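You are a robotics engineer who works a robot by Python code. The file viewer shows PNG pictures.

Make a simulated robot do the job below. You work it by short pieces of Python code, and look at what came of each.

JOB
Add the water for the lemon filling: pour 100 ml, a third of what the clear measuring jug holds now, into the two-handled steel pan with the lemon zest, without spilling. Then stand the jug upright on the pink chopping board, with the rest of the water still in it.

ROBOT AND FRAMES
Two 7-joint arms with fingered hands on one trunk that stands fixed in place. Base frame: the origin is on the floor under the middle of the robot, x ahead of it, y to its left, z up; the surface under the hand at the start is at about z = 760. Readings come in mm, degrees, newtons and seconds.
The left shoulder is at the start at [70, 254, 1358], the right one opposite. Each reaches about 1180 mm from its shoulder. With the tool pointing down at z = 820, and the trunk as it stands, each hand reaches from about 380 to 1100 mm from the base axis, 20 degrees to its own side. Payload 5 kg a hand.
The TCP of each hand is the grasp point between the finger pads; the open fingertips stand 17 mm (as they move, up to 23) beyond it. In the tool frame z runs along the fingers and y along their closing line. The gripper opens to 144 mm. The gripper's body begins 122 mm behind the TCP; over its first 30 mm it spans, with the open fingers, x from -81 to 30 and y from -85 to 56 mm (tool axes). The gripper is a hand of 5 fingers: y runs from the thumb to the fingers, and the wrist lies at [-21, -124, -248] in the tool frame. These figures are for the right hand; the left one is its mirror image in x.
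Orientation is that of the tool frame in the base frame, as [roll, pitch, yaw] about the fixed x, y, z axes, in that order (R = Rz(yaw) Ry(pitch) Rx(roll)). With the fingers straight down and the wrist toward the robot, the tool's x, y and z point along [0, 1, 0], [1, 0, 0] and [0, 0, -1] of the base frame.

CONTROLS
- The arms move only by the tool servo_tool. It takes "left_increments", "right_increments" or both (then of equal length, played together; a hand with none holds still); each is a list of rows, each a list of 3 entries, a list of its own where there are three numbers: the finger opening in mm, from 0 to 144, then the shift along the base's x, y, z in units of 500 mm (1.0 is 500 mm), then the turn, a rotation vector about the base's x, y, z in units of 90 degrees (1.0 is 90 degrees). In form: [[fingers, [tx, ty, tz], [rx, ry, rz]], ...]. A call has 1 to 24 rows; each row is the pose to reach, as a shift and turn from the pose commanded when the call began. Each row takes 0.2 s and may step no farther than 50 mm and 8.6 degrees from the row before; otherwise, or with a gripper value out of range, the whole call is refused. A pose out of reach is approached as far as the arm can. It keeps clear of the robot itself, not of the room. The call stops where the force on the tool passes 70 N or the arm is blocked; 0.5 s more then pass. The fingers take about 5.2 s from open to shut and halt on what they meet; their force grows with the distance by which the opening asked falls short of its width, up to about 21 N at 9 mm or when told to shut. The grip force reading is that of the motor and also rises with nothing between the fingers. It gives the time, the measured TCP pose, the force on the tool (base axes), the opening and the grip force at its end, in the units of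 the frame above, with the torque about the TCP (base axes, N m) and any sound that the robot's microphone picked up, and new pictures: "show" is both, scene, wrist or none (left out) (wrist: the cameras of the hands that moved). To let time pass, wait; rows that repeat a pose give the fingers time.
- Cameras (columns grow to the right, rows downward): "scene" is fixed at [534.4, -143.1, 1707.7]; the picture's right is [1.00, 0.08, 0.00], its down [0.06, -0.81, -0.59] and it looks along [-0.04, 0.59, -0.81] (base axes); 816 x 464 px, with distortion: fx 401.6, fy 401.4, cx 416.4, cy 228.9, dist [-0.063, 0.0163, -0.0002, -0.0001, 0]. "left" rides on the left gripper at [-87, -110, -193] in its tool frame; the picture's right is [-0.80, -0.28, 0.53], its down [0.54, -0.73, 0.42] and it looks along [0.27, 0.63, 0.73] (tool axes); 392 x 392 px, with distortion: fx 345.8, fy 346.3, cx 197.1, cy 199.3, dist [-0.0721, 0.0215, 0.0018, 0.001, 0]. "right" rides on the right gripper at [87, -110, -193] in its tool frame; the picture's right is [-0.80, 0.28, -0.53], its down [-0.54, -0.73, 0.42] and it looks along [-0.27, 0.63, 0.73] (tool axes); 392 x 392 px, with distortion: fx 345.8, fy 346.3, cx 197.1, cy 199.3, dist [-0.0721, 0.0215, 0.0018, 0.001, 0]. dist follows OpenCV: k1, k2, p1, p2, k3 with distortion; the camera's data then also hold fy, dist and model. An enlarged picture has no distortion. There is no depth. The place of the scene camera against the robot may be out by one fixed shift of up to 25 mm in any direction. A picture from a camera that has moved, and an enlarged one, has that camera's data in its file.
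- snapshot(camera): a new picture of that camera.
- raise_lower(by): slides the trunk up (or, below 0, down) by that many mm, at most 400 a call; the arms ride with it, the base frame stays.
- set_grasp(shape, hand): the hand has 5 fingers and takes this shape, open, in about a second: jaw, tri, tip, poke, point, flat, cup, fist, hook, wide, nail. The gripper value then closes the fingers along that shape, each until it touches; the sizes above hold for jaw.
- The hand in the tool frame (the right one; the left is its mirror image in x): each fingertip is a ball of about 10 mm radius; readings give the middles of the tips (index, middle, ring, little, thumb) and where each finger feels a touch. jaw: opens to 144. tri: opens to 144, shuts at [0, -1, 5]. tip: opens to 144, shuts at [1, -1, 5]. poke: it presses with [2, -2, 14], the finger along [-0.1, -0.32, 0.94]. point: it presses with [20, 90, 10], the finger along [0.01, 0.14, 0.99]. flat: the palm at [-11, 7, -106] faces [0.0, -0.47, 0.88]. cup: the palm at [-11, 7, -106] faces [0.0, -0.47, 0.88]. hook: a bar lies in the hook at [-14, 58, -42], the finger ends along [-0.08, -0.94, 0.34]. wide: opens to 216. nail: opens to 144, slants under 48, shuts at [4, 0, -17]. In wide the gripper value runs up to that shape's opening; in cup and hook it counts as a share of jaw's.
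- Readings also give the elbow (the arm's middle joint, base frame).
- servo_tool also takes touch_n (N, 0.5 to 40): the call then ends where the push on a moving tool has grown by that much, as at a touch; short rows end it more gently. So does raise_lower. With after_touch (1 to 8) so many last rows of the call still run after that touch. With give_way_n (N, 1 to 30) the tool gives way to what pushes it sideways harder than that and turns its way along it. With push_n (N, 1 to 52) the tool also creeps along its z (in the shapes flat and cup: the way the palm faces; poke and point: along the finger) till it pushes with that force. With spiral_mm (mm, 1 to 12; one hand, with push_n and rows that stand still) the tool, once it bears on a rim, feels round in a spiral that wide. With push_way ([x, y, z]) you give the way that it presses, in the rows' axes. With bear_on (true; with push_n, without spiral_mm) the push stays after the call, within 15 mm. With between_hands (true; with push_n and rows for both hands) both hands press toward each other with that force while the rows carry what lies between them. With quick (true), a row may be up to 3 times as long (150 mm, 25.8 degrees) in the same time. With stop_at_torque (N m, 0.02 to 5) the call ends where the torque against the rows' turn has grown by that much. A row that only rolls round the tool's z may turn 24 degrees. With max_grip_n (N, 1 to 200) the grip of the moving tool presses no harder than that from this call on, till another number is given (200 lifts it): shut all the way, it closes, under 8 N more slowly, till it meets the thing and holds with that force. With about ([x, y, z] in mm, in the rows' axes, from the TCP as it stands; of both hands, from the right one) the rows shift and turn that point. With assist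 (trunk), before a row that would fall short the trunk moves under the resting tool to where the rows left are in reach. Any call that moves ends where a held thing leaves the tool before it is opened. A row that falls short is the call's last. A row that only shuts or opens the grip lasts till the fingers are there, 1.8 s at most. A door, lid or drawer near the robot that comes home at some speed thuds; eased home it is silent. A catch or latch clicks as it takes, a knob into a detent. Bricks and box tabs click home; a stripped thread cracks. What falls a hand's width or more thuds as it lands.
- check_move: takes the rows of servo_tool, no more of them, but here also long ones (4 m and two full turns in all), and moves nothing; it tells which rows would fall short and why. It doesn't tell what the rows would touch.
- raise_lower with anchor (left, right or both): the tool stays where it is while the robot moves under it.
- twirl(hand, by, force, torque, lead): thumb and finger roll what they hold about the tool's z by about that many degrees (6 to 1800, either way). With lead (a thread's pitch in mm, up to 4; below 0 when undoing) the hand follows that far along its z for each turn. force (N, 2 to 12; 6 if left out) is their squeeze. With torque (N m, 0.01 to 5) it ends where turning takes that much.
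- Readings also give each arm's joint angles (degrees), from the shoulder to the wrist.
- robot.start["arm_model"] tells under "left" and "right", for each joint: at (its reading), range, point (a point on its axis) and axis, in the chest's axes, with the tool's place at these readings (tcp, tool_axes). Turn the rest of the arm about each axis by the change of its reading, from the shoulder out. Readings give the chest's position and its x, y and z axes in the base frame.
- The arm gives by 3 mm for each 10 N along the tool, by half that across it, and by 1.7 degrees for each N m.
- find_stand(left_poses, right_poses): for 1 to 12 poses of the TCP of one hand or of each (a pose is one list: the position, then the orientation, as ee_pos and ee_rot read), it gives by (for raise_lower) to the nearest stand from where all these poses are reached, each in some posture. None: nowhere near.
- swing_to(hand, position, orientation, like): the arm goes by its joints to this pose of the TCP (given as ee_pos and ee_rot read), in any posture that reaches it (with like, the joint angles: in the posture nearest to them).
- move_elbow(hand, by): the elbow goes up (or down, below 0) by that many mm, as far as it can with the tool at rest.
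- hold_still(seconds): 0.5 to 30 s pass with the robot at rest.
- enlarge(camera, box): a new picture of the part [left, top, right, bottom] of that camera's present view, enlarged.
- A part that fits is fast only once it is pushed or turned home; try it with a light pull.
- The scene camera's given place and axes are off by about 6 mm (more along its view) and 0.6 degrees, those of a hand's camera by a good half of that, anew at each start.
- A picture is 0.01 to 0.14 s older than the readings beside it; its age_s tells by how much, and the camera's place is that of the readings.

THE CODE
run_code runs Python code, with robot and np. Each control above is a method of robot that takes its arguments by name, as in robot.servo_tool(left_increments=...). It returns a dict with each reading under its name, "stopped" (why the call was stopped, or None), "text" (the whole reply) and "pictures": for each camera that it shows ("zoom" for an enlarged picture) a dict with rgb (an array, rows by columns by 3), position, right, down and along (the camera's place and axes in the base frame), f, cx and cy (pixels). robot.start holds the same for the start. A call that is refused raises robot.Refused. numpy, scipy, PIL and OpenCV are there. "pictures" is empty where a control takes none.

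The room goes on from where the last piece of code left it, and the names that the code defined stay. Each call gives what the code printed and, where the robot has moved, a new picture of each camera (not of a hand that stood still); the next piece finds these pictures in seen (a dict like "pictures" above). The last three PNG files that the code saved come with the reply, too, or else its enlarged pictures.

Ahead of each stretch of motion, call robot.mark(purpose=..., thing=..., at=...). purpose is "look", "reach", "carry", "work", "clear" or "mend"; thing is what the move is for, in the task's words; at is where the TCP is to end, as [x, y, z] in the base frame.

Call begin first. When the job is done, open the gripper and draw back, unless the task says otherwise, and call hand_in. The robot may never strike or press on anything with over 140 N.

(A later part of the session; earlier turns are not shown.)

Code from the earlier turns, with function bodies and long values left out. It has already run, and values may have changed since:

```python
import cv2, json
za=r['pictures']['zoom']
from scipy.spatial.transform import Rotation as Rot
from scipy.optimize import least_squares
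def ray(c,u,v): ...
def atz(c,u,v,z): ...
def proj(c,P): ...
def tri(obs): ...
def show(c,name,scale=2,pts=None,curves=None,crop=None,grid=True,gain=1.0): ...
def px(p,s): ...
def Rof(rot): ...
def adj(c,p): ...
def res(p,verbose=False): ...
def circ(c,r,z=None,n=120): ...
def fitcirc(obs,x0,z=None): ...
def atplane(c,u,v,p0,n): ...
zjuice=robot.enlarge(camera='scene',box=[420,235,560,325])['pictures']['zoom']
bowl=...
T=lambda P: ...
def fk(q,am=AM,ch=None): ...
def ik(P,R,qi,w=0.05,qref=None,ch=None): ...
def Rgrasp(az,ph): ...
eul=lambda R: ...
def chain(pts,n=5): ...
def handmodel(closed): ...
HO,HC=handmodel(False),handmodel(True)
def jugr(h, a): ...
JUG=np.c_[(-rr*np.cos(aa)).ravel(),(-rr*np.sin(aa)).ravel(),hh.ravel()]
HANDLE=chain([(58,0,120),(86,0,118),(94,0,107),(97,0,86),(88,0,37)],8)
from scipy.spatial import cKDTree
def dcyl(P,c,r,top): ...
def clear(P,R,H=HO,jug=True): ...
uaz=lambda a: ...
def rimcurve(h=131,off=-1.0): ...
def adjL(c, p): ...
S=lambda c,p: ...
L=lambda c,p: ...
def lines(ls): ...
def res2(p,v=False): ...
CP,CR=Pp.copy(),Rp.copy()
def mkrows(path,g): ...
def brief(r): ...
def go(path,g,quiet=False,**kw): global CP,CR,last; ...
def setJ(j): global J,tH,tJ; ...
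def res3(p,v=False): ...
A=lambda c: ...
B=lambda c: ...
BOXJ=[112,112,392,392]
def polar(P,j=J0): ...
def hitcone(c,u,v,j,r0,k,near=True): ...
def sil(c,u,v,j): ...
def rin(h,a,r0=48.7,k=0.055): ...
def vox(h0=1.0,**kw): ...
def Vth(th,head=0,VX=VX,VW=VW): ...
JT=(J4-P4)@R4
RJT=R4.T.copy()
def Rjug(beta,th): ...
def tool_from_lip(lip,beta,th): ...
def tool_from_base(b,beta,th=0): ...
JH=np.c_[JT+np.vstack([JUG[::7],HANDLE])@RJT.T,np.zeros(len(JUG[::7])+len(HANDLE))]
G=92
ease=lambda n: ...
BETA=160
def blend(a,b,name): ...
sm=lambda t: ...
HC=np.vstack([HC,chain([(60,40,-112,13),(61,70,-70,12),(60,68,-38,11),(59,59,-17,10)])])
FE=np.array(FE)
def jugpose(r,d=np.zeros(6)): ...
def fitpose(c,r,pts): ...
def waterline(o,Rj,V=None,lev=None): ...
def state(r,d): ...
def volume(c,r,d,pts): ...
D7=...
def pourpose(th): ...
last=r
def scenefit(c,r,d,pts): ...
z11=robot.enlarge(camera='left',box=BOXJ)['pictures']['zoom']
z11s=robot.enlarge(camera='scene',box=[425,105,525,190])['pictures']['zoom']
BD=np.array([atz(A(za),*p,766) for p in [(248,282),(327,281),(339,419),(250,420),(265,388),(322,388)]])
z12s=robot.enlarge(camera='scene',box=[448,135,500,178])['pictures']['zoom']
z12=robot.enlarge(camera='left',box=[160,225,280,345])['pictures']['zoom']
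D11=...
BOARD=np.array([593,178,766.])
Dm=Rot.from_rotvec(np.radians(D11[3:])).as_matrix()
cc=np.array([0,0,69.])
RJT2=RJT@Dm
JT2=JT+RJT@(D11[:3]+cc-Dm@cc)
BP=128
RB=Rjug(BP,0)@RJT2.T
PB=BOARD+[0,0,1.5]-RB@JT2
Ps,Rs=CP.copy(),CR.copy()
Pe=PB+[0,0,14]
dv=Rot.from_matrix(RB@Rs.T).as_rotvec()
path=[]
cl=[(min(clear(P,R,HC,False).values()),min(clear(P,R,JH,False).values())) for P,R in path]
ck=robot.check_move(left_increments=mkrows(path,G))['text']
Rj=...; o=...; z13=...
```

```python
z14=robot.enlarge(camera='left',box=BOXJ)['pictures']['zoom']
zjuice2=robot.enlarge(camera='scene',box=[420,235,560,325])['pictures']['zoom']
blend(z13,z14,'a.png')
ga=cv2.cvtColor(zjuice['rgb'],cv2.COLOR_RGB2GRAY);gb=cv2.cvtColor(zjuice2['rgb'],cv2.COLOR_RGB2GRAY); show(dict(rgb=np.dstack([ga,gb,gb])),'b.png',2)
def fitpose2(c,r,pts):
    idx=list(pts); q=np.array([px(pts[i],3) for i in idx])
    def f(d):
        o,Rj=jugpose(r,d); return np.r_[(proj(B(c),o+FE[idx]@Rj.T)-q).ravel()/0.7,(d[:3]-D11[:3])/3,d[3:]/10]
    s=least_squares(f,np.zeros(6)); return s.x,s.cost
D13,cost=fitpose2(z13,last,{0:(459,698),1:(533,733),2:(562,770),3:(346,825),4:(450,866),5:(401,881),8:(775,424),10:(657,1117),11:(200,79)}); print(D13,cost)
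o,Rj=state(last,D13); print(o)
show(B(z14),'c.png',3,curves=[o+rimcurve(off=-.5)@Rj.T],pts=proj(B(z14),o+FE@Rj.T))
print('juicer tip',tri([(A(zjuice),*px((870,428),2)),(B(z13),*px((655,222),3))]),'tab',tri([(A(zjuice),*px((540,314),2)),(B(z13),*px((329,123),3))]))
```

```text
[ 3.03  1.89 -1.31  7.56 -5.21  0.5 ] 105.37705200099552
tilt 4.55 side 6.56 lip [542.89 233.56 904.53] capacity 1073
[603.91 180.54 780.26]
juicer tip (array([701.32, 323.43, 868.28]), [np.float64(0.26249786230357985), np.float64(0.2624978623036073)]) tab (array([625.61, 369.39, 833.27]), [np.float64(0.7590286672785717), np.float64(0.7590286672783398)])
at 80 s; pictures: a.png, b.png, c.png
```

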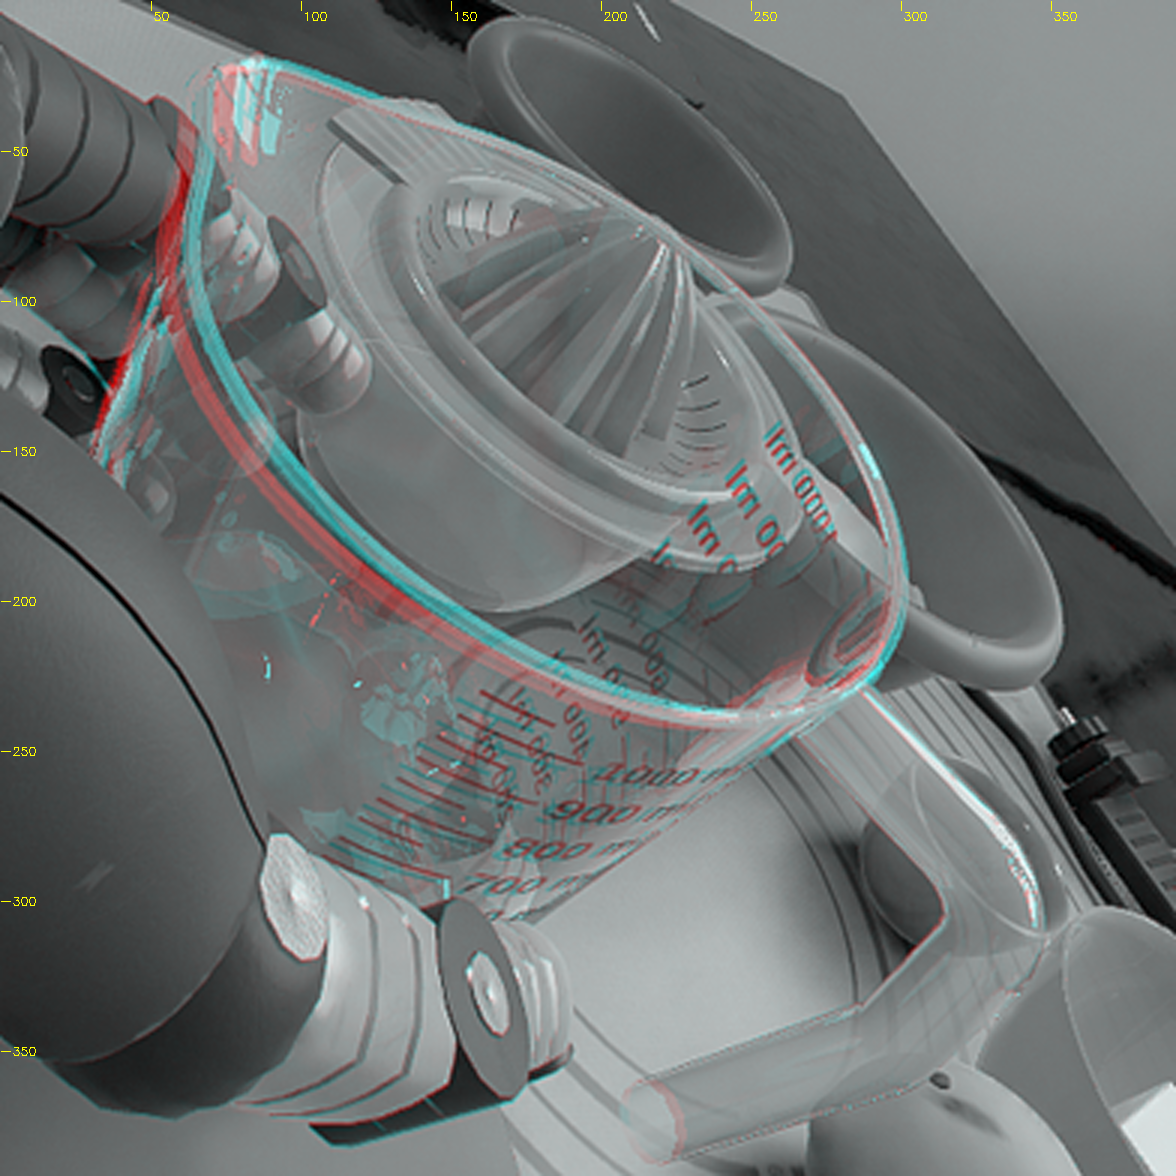

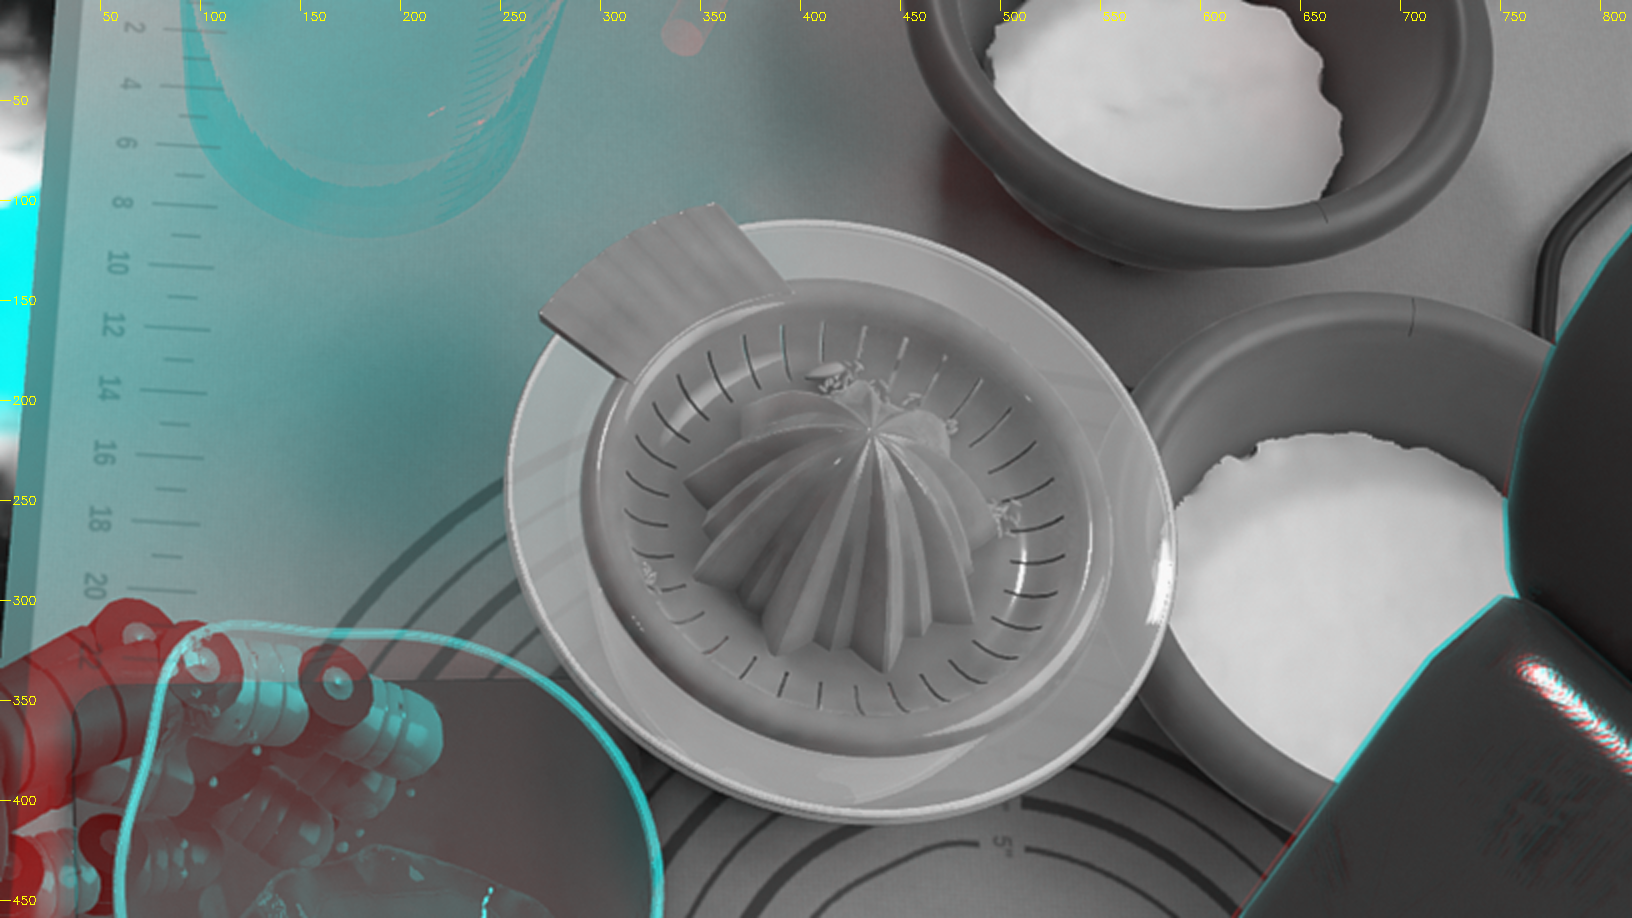

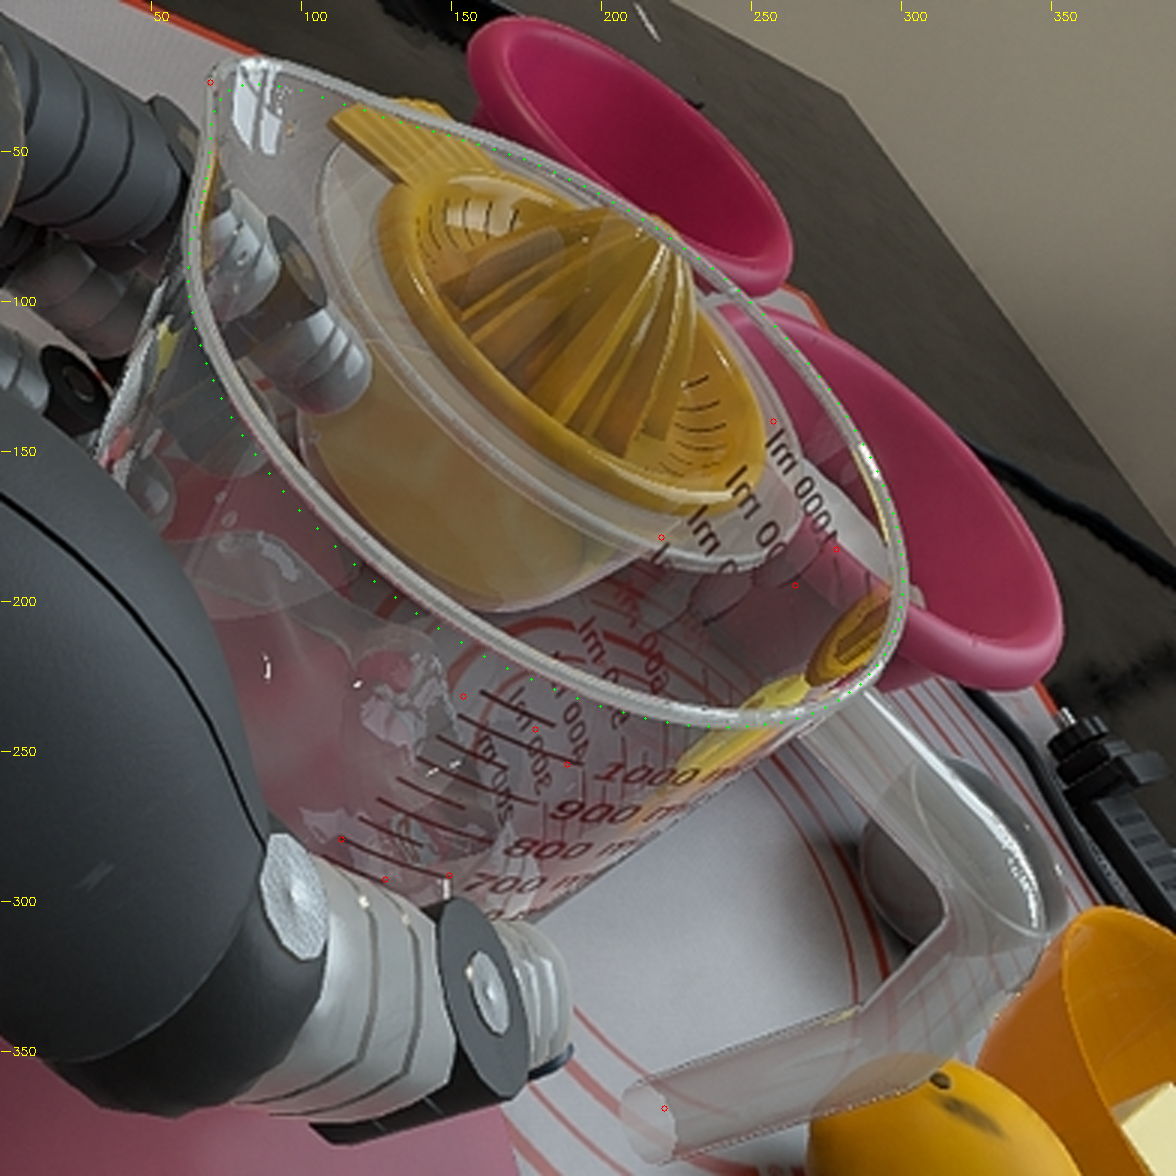

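```python
rr=robot.enlarge(camera='left',box=BOXJ); z15=rr['pictures']['zoom']
show(z15,'a.png',3)
z15s=robot.enlarge(camera='scene',box=[400,290,500,385])['pictures']['zoom']; show(z15s,'b.png',2)
D14,cost=fitpose2(z14,last,{0:(481,691),1:(553,727),2:(582,765),3:(341,838),4:(450,881),8:(776,429),10:(650,1122),11:(222,72)}); print(D14,cost); state(last,D14)
```

```text
[ 3.08 -1.23  0.21  5.4  -3.98  0.44] 3.163251077862238
tilt 3.30 side 4.40 lip [543.   232.03 907.9 ] capacity 1088
at 84 s; pictures: a.png, b.png
```

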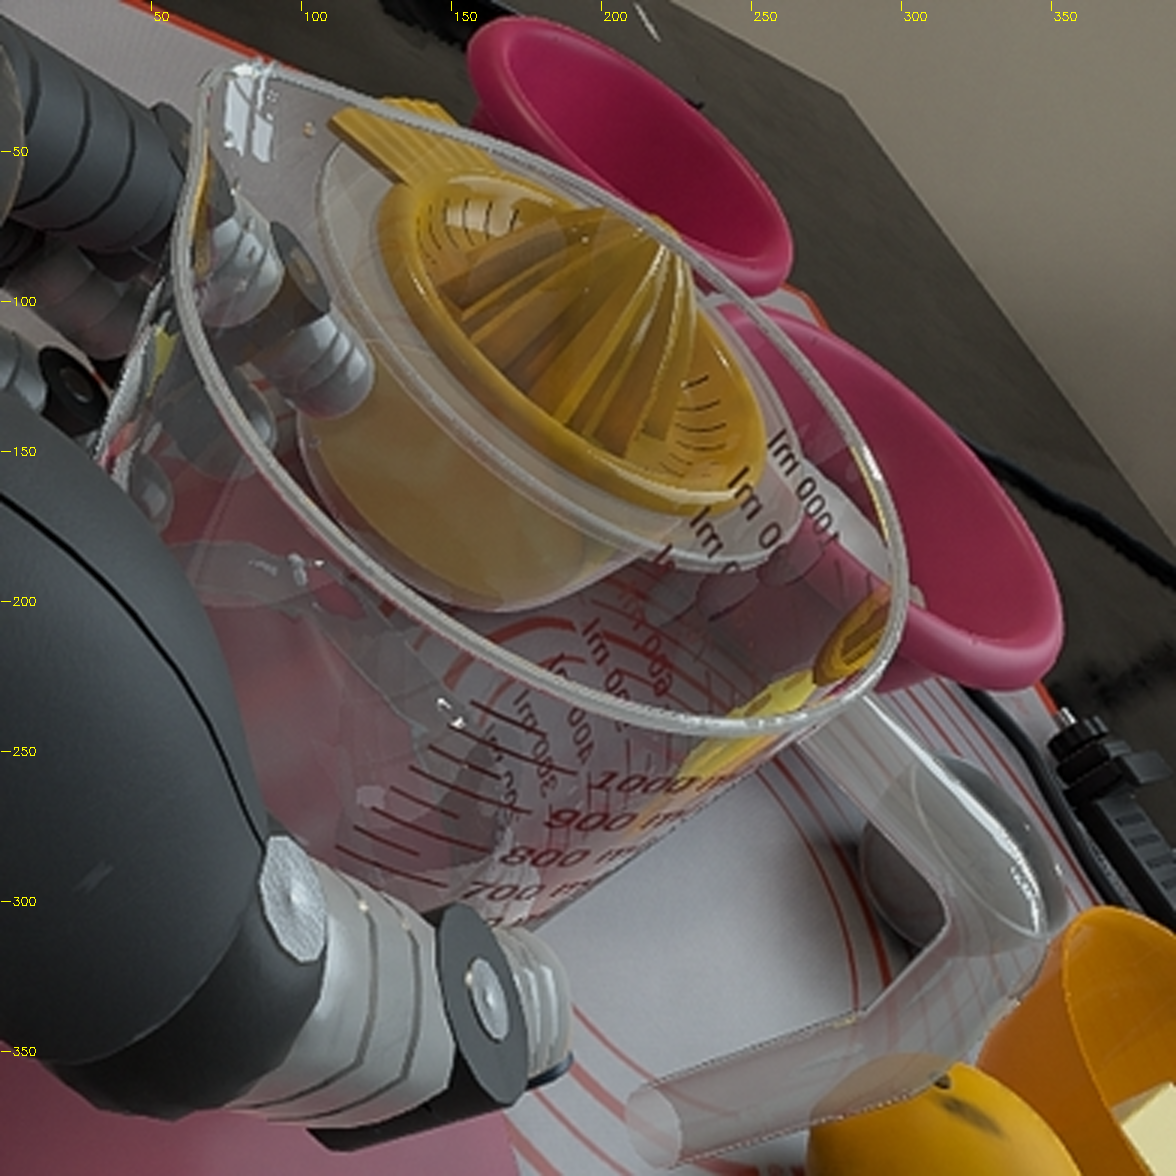

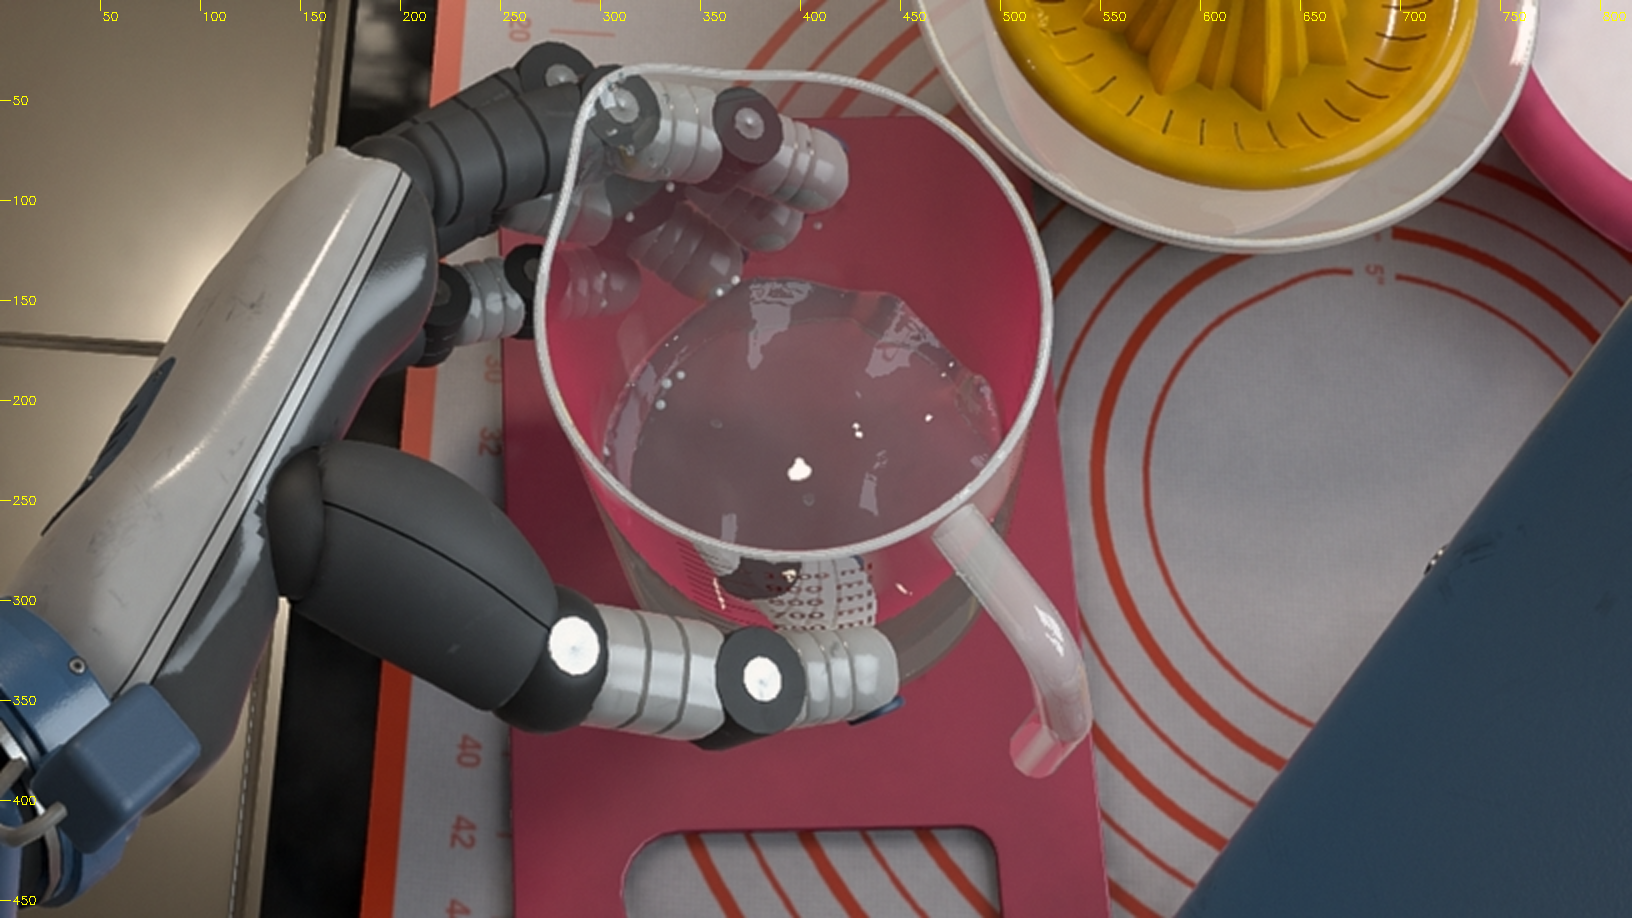

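```python
Ps,Rs=CP.copy(),CR.copy(); ax=uaz(BP-120+90); path=[]
for i in range(1,16):
    a=sm(i/5); path.append((Ps+[0,2*a,-1.7*i],Rot.from_rotvec(ax*np.radians(5.5*a)).as_matrix()@Rs))
robot.mark(purpose='carry',thing='measuring jug onto the pink chopping board',at=(Ps+[0,2,-15]).tolist())
r=go(path,G,touch_n=4)
z16=robot.enlarge(camera='left',box=BOXJ)['pictures']['zoom']; show(z16,'a.png',3)
z16s=robot.enlarge(camera='scene',box=[400,290,500,385])['pictures']['zoom']; show(z16s,'b.png',2)
```

```text
STOPPED stopped in row 11 (left hand): the force on the tool changed by as much as was asked; the commanded pose now lies on the row's line, as far along as the tool got
time: 87.0
left_ee_pos: [591.7, 179.3, 834.2]
left_ee_rot: [179.2, 61.2, -172.9]
left_force: [-0.1, -0.5, -0.5]
left_torque: [0.04, 0.05, 0.01]
left_finger_gap: 98.2
left_grasp_force: 18.8
left_shape: jaw
left_fingertips: [[-7.8, 60.8, 5.5], [16.2, 60.6, 5.0], [39.1, 55.3, 0.0], [61.0, 58.7, -17.6], [-0.1, -59.9, 3.4]]
left_touch: [[-9.6, 53.4, 5.3], [14.6, 52.5, 4.4], [37.4, 48.9, 1.3], -, [0.6, -52.1, 4.6]]
left_joint angles: [-6.3, 8.2, -38.7, 110.7, 114.6, 92.6, -28.9]
left_elbow: [43.7, 298.0, 890.4]
left joints allow a turn about the tool's z of: [190.0, -50.0]
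chest position: [6.1, 0.6, 1358.0]
stopped in row 11 (left hand): the force on the tool changed by as much as was asked; the commanded pose now lies on the row's line, as far along as the tool got
at 87 s; pictures: scene, left, a.png, b.png
```

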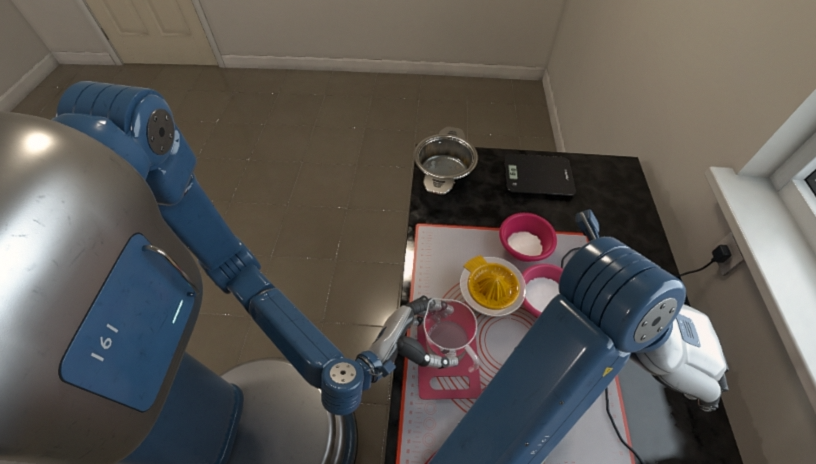

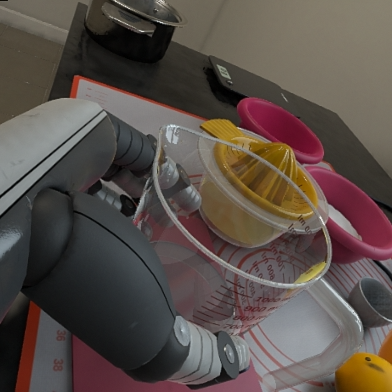

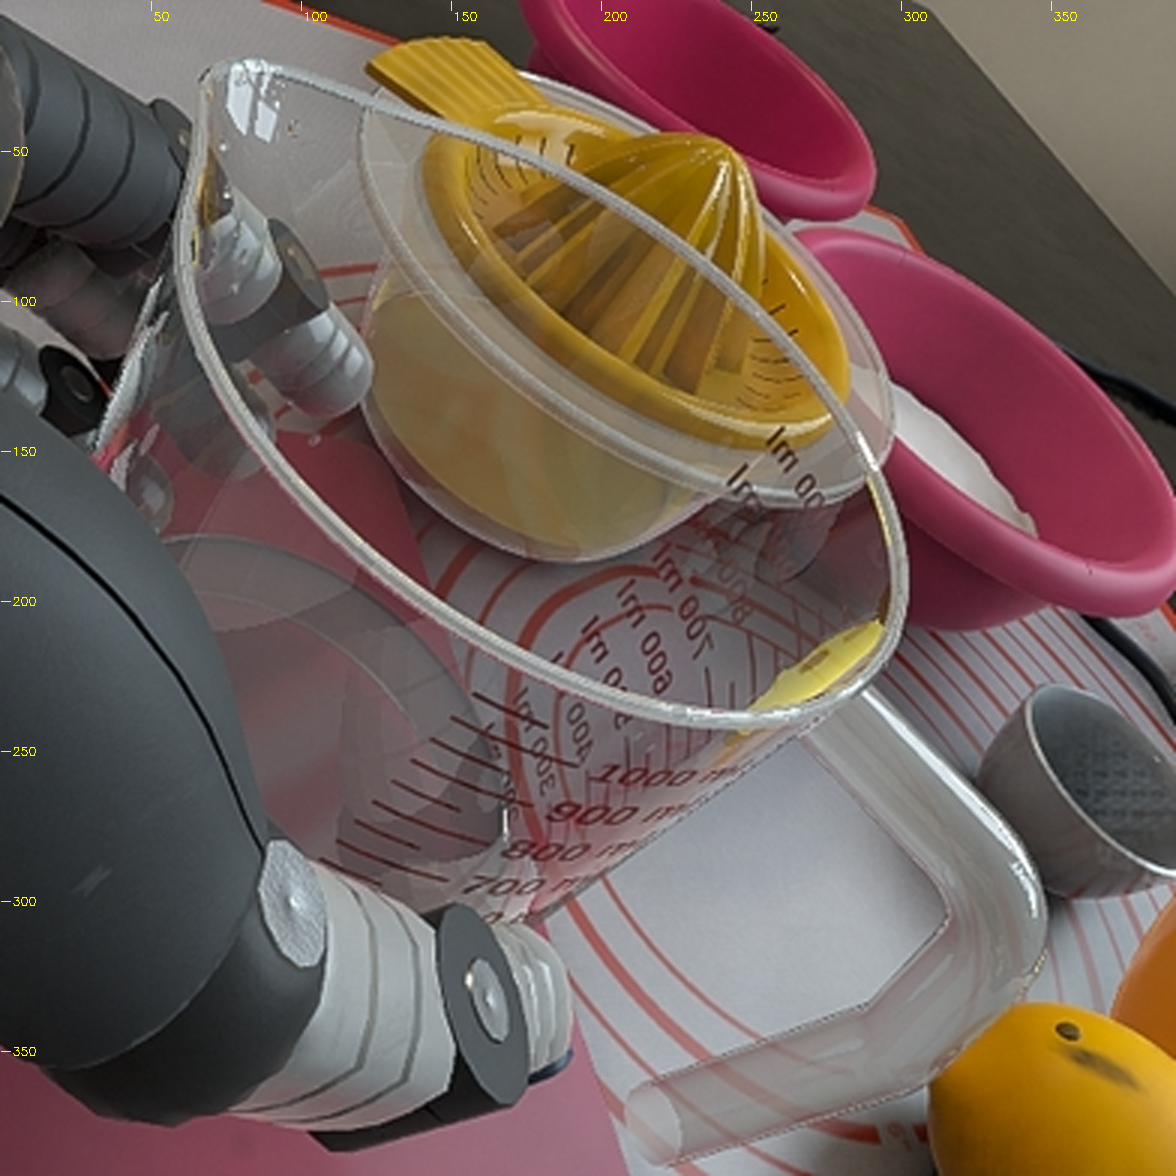

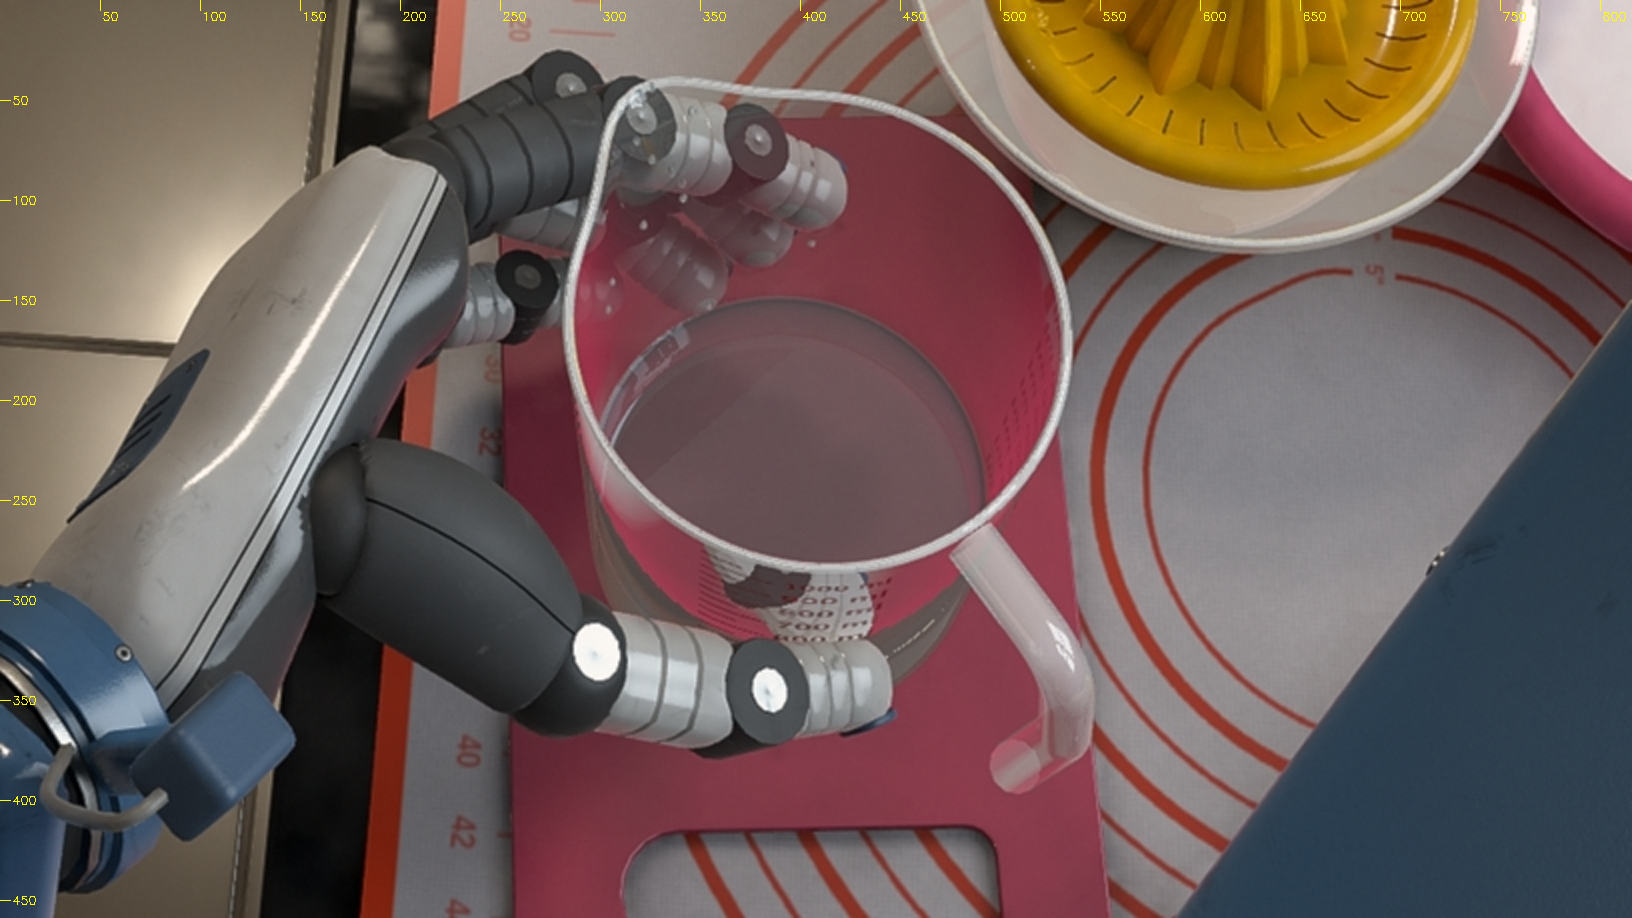

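```python
D16,cost=fitpose2(z16,last,{0:(473,693),1:(546,727),2:(575,765),3:(336,841),4:(446,880),5:(381,884),8:(780,429),10:(655,1121),11:(212,75)}); o,Rj=state(last,D16); print(o,cost)
print('left in jug',volume(z16,last,D16,[(200,535),(290,550),(360,590),(430,655),(475,725),(500,790)]))
zlev=robot.enlarge(camera='left',box=[195,262,265,332])['pictures']['zoom']
tJ=cKDTree(o+JUG@Rj.T); tH=cKDTree(o+HANDLE@Rj.T)
Ps,Rs=CP.copy(),CR.copy(); path=[(Ps,Rs)]*2; gs=[118,144]
for t in ease(12):
    path.append((Ps-105*t*uaz(7)+[0,45*t**3,75*t**2],Rot.from_euler('z',-12*t**3,degrees=True).as_matrix()@Rs)); gs.append(144)
print([clear(P,R) for P,R in path[2::2]])
ck=robot.check_move(left_increments=mkrows(path,gs))['text']; print(ck)
robot.mark(purpose='clear',thing='measuring jug',at=path[-1][0].tolist())
if ck.startswith('every row'):
    r=go(path,gs)
    zf=robot.enlarge(camera='scene',box=[415,295,490,372])['pictures']['zoom']
    zg=robot.enlarge(camera='scene',box=[370,115,560,270])['pictures']['zoom']
    show(zlev,'a.png',3,gain=1.5); show(zf,'b.png',2,gain=1.4); show(zg,'c.png',2,gain=1.4)
```

```text
tilt 0.78 side 0.38 lip [548.37 236.93 895.14] capacity 1118
[593.27 181.71 765.1 ] 10.393191868790364
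left in jug ([213, 205, 191, 181, 175, 177], -104.25)
[{'table': 14, 'tab': 95, 'bowl': 35, 'pan': 331, 'jug': -1, 'handle': 32}, {'table': 16, 'tab': 104, 'bowl': 48, 'pan': 332, 'jug': 6, 'handle': 46}, {'table': 24, 'tab': 118, 'bowl': 68, 'pan': 333, 'jug': 17, 'handle': 70}, {'table': 43, 'tab': 130, 'bowl': 88, 'pan': 329, 'jug': 29, 'handle': 85}, {'table': 74, 'tab': 139, 'bowl': 107, 'pan': 318, 'jug': 42, 'handle': 106}, {'table': 93, 'tab': 144, 'bowl': 120, 'pan': 308, 'jug': 51, 'handle': 126}]
every row is in reach
left fingertips at the last pose, as now bent (base frame): [[500.0, 272.0, 913.0], [488.0, 273.0, 893.0], [472.0, 269.0, 875.0], [447.0, 274.0, 864.0], [486.0, 151.0, 907.0]]
time: 92.1
left_ee_pos: [486.9, 213.0, 908.7]
left_ee_rot: [-179.9, 61.1, 175.8]
left_force: [-0.1, 0.0, -0.2]
left_torque: [-0.02, -0.01, 0.02]
left_finger_gap: 137.7
left_grasp_force: 0.0
left_shape: jaw
left_fingertips: [[-9.5, 80.3, 5.2], [16.2, 82.6, 4.6], [39.4, 82.1, 1.5], [61.4, 79.3, -27.8], [0.7, -83.2, 3.7]]
left_joint angles: [-18.8, 22.6, -40.9, 134.2, 117.3, 89.7, -35.0]
left_elbow: [-46.6, 410.7, 933.4]
left joints allow a turn about the tool's z of: [170.0, -70.0]
chest position: [4.8, 2.1, 1357.0]
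at 92 s; pictures: scene, left, a.png, b.png, c.png
```

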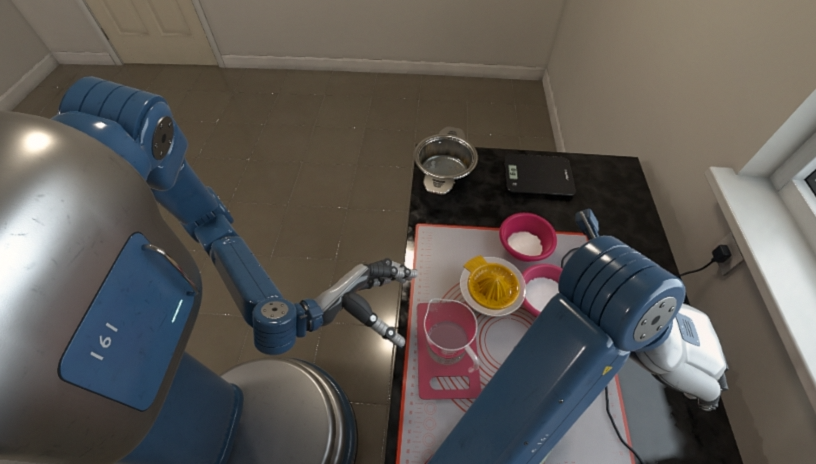

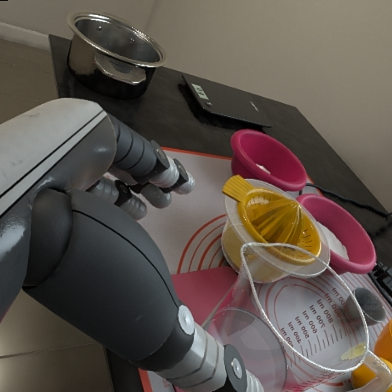

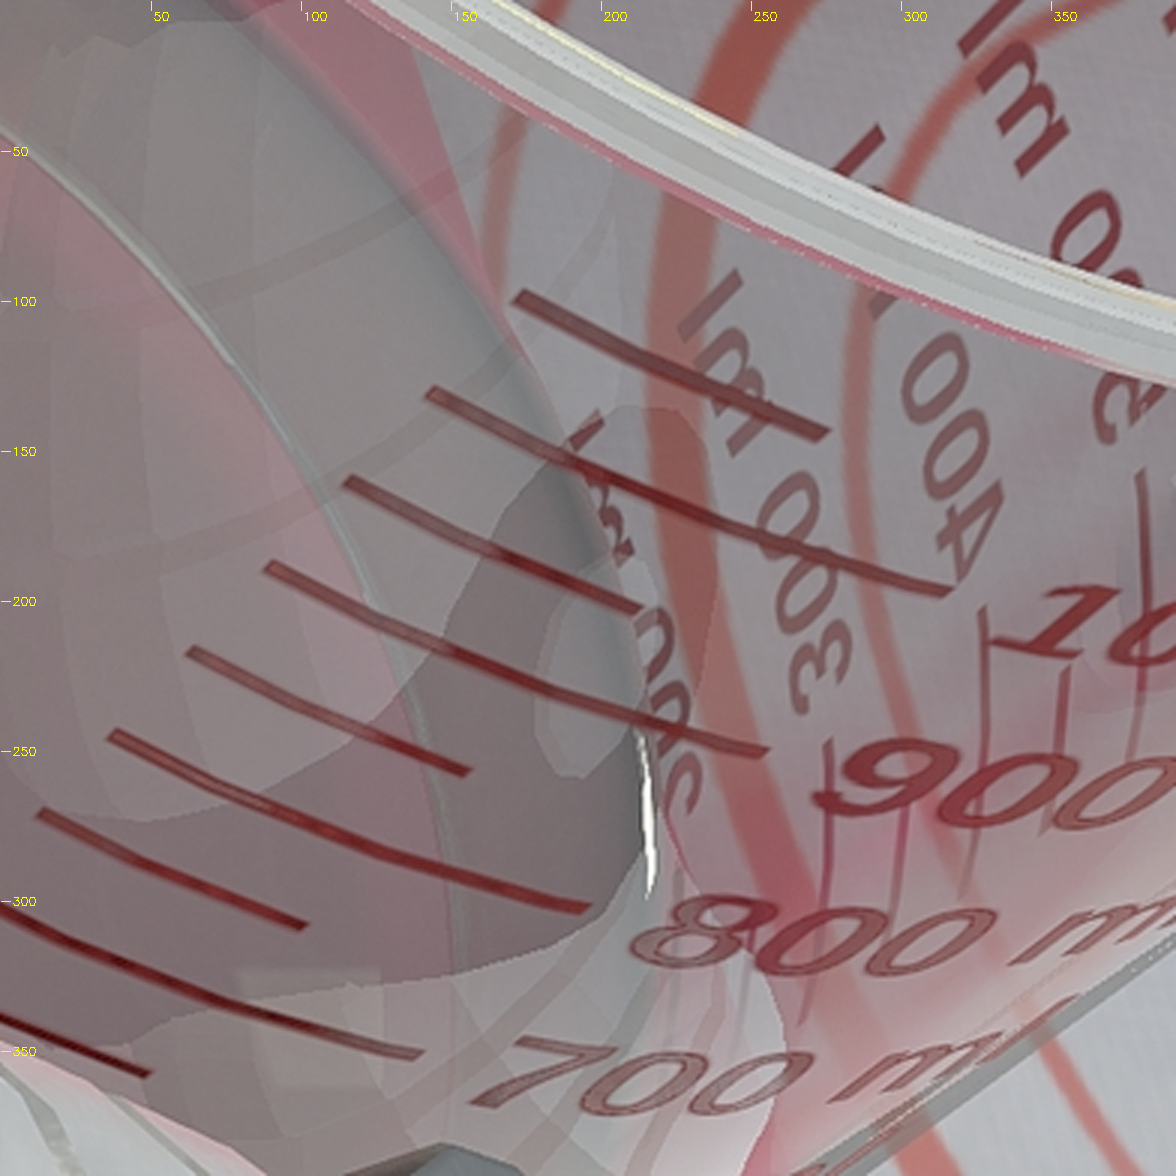

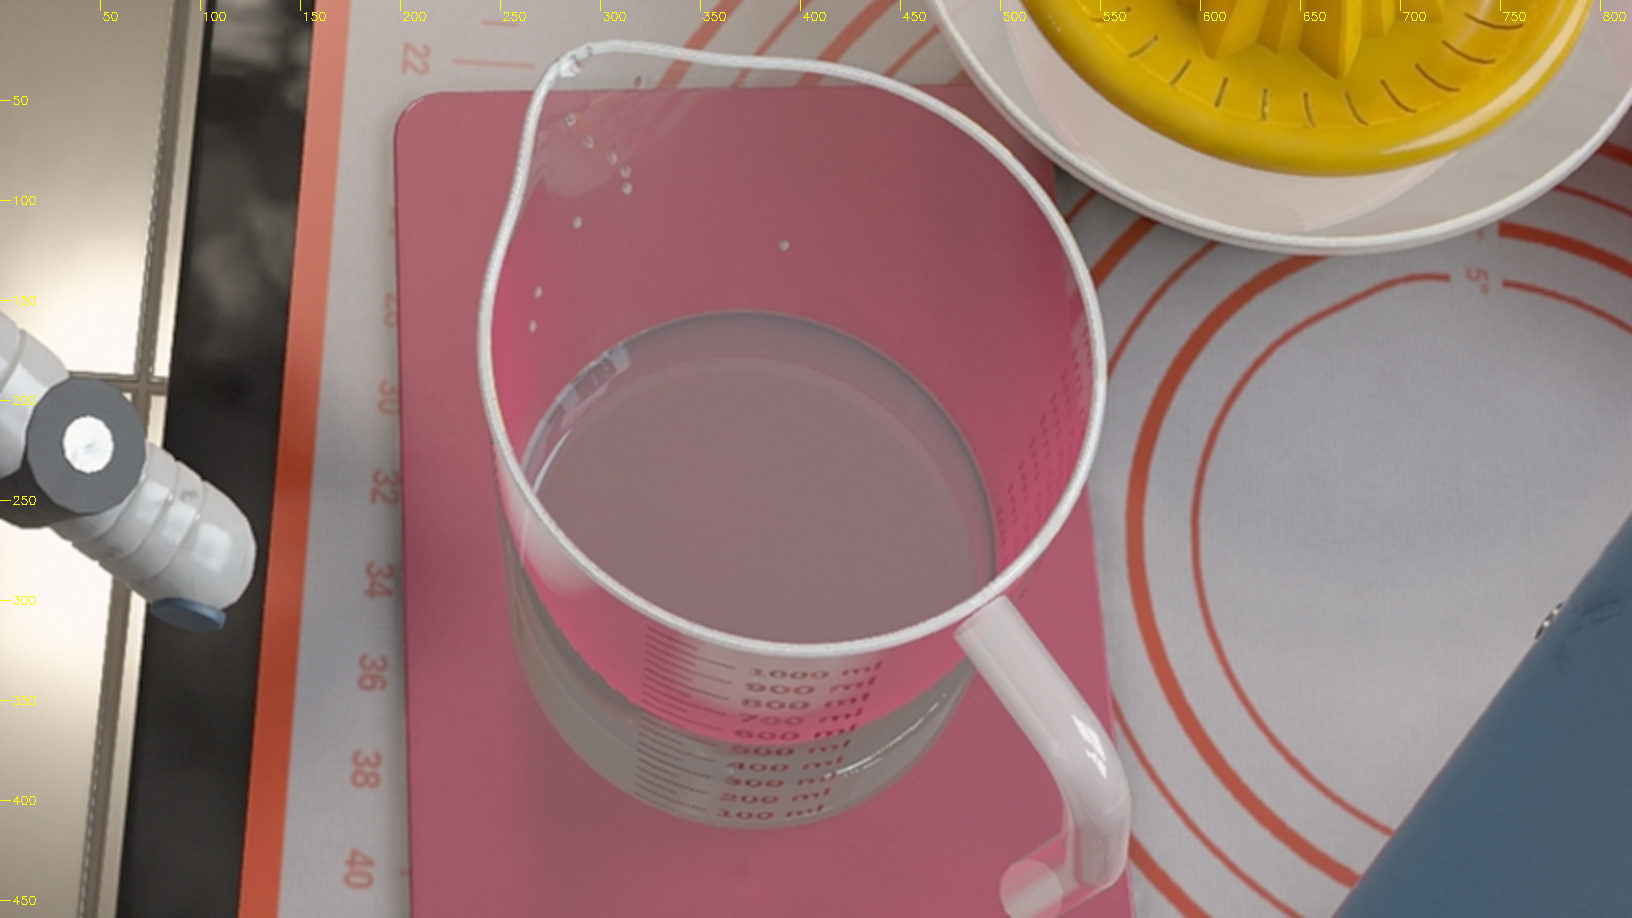

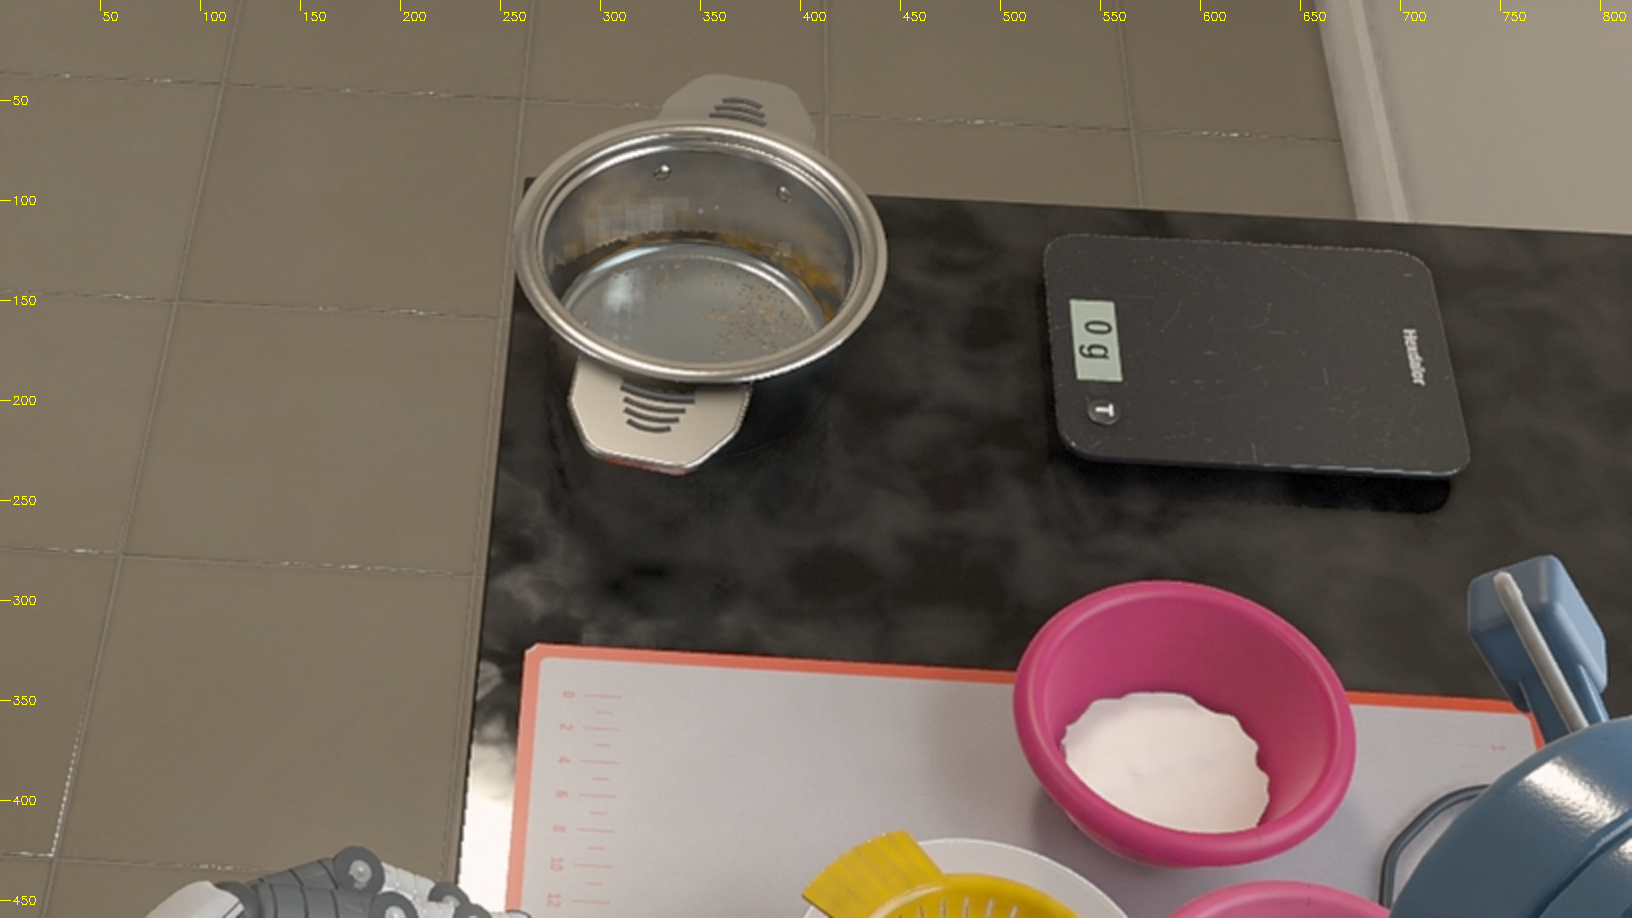

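```python
za2=robot.enlarge(camera='scene',box=[370,110,680,420])['pictures']['zoom']
ga=cv2.cvtColor(za['rgb'],cv2.COLOR_RGB2GRAY);gb=cv2.cvtColor(za2['rgb'],cv2.COLOR_RGB2GRAY); show(dict(rgb=np.dstack([ga,gb,gb])),'a.png',3,crop=(180,0,560,459),gain=1.3)
zl=robot.enlarge(camera='left',box=[235,290,335,390])['pictures']['zoom']; show(zl,'b.png',3,gain=1.4)
zq=robot.enlarge(camera='left',box=[40,0,230,190])['pictures']['zoom']; show(zq,'c.png',3,gain=1.6)
```

```text
at 92 s; pictures: a.png, b.png, c.png
```

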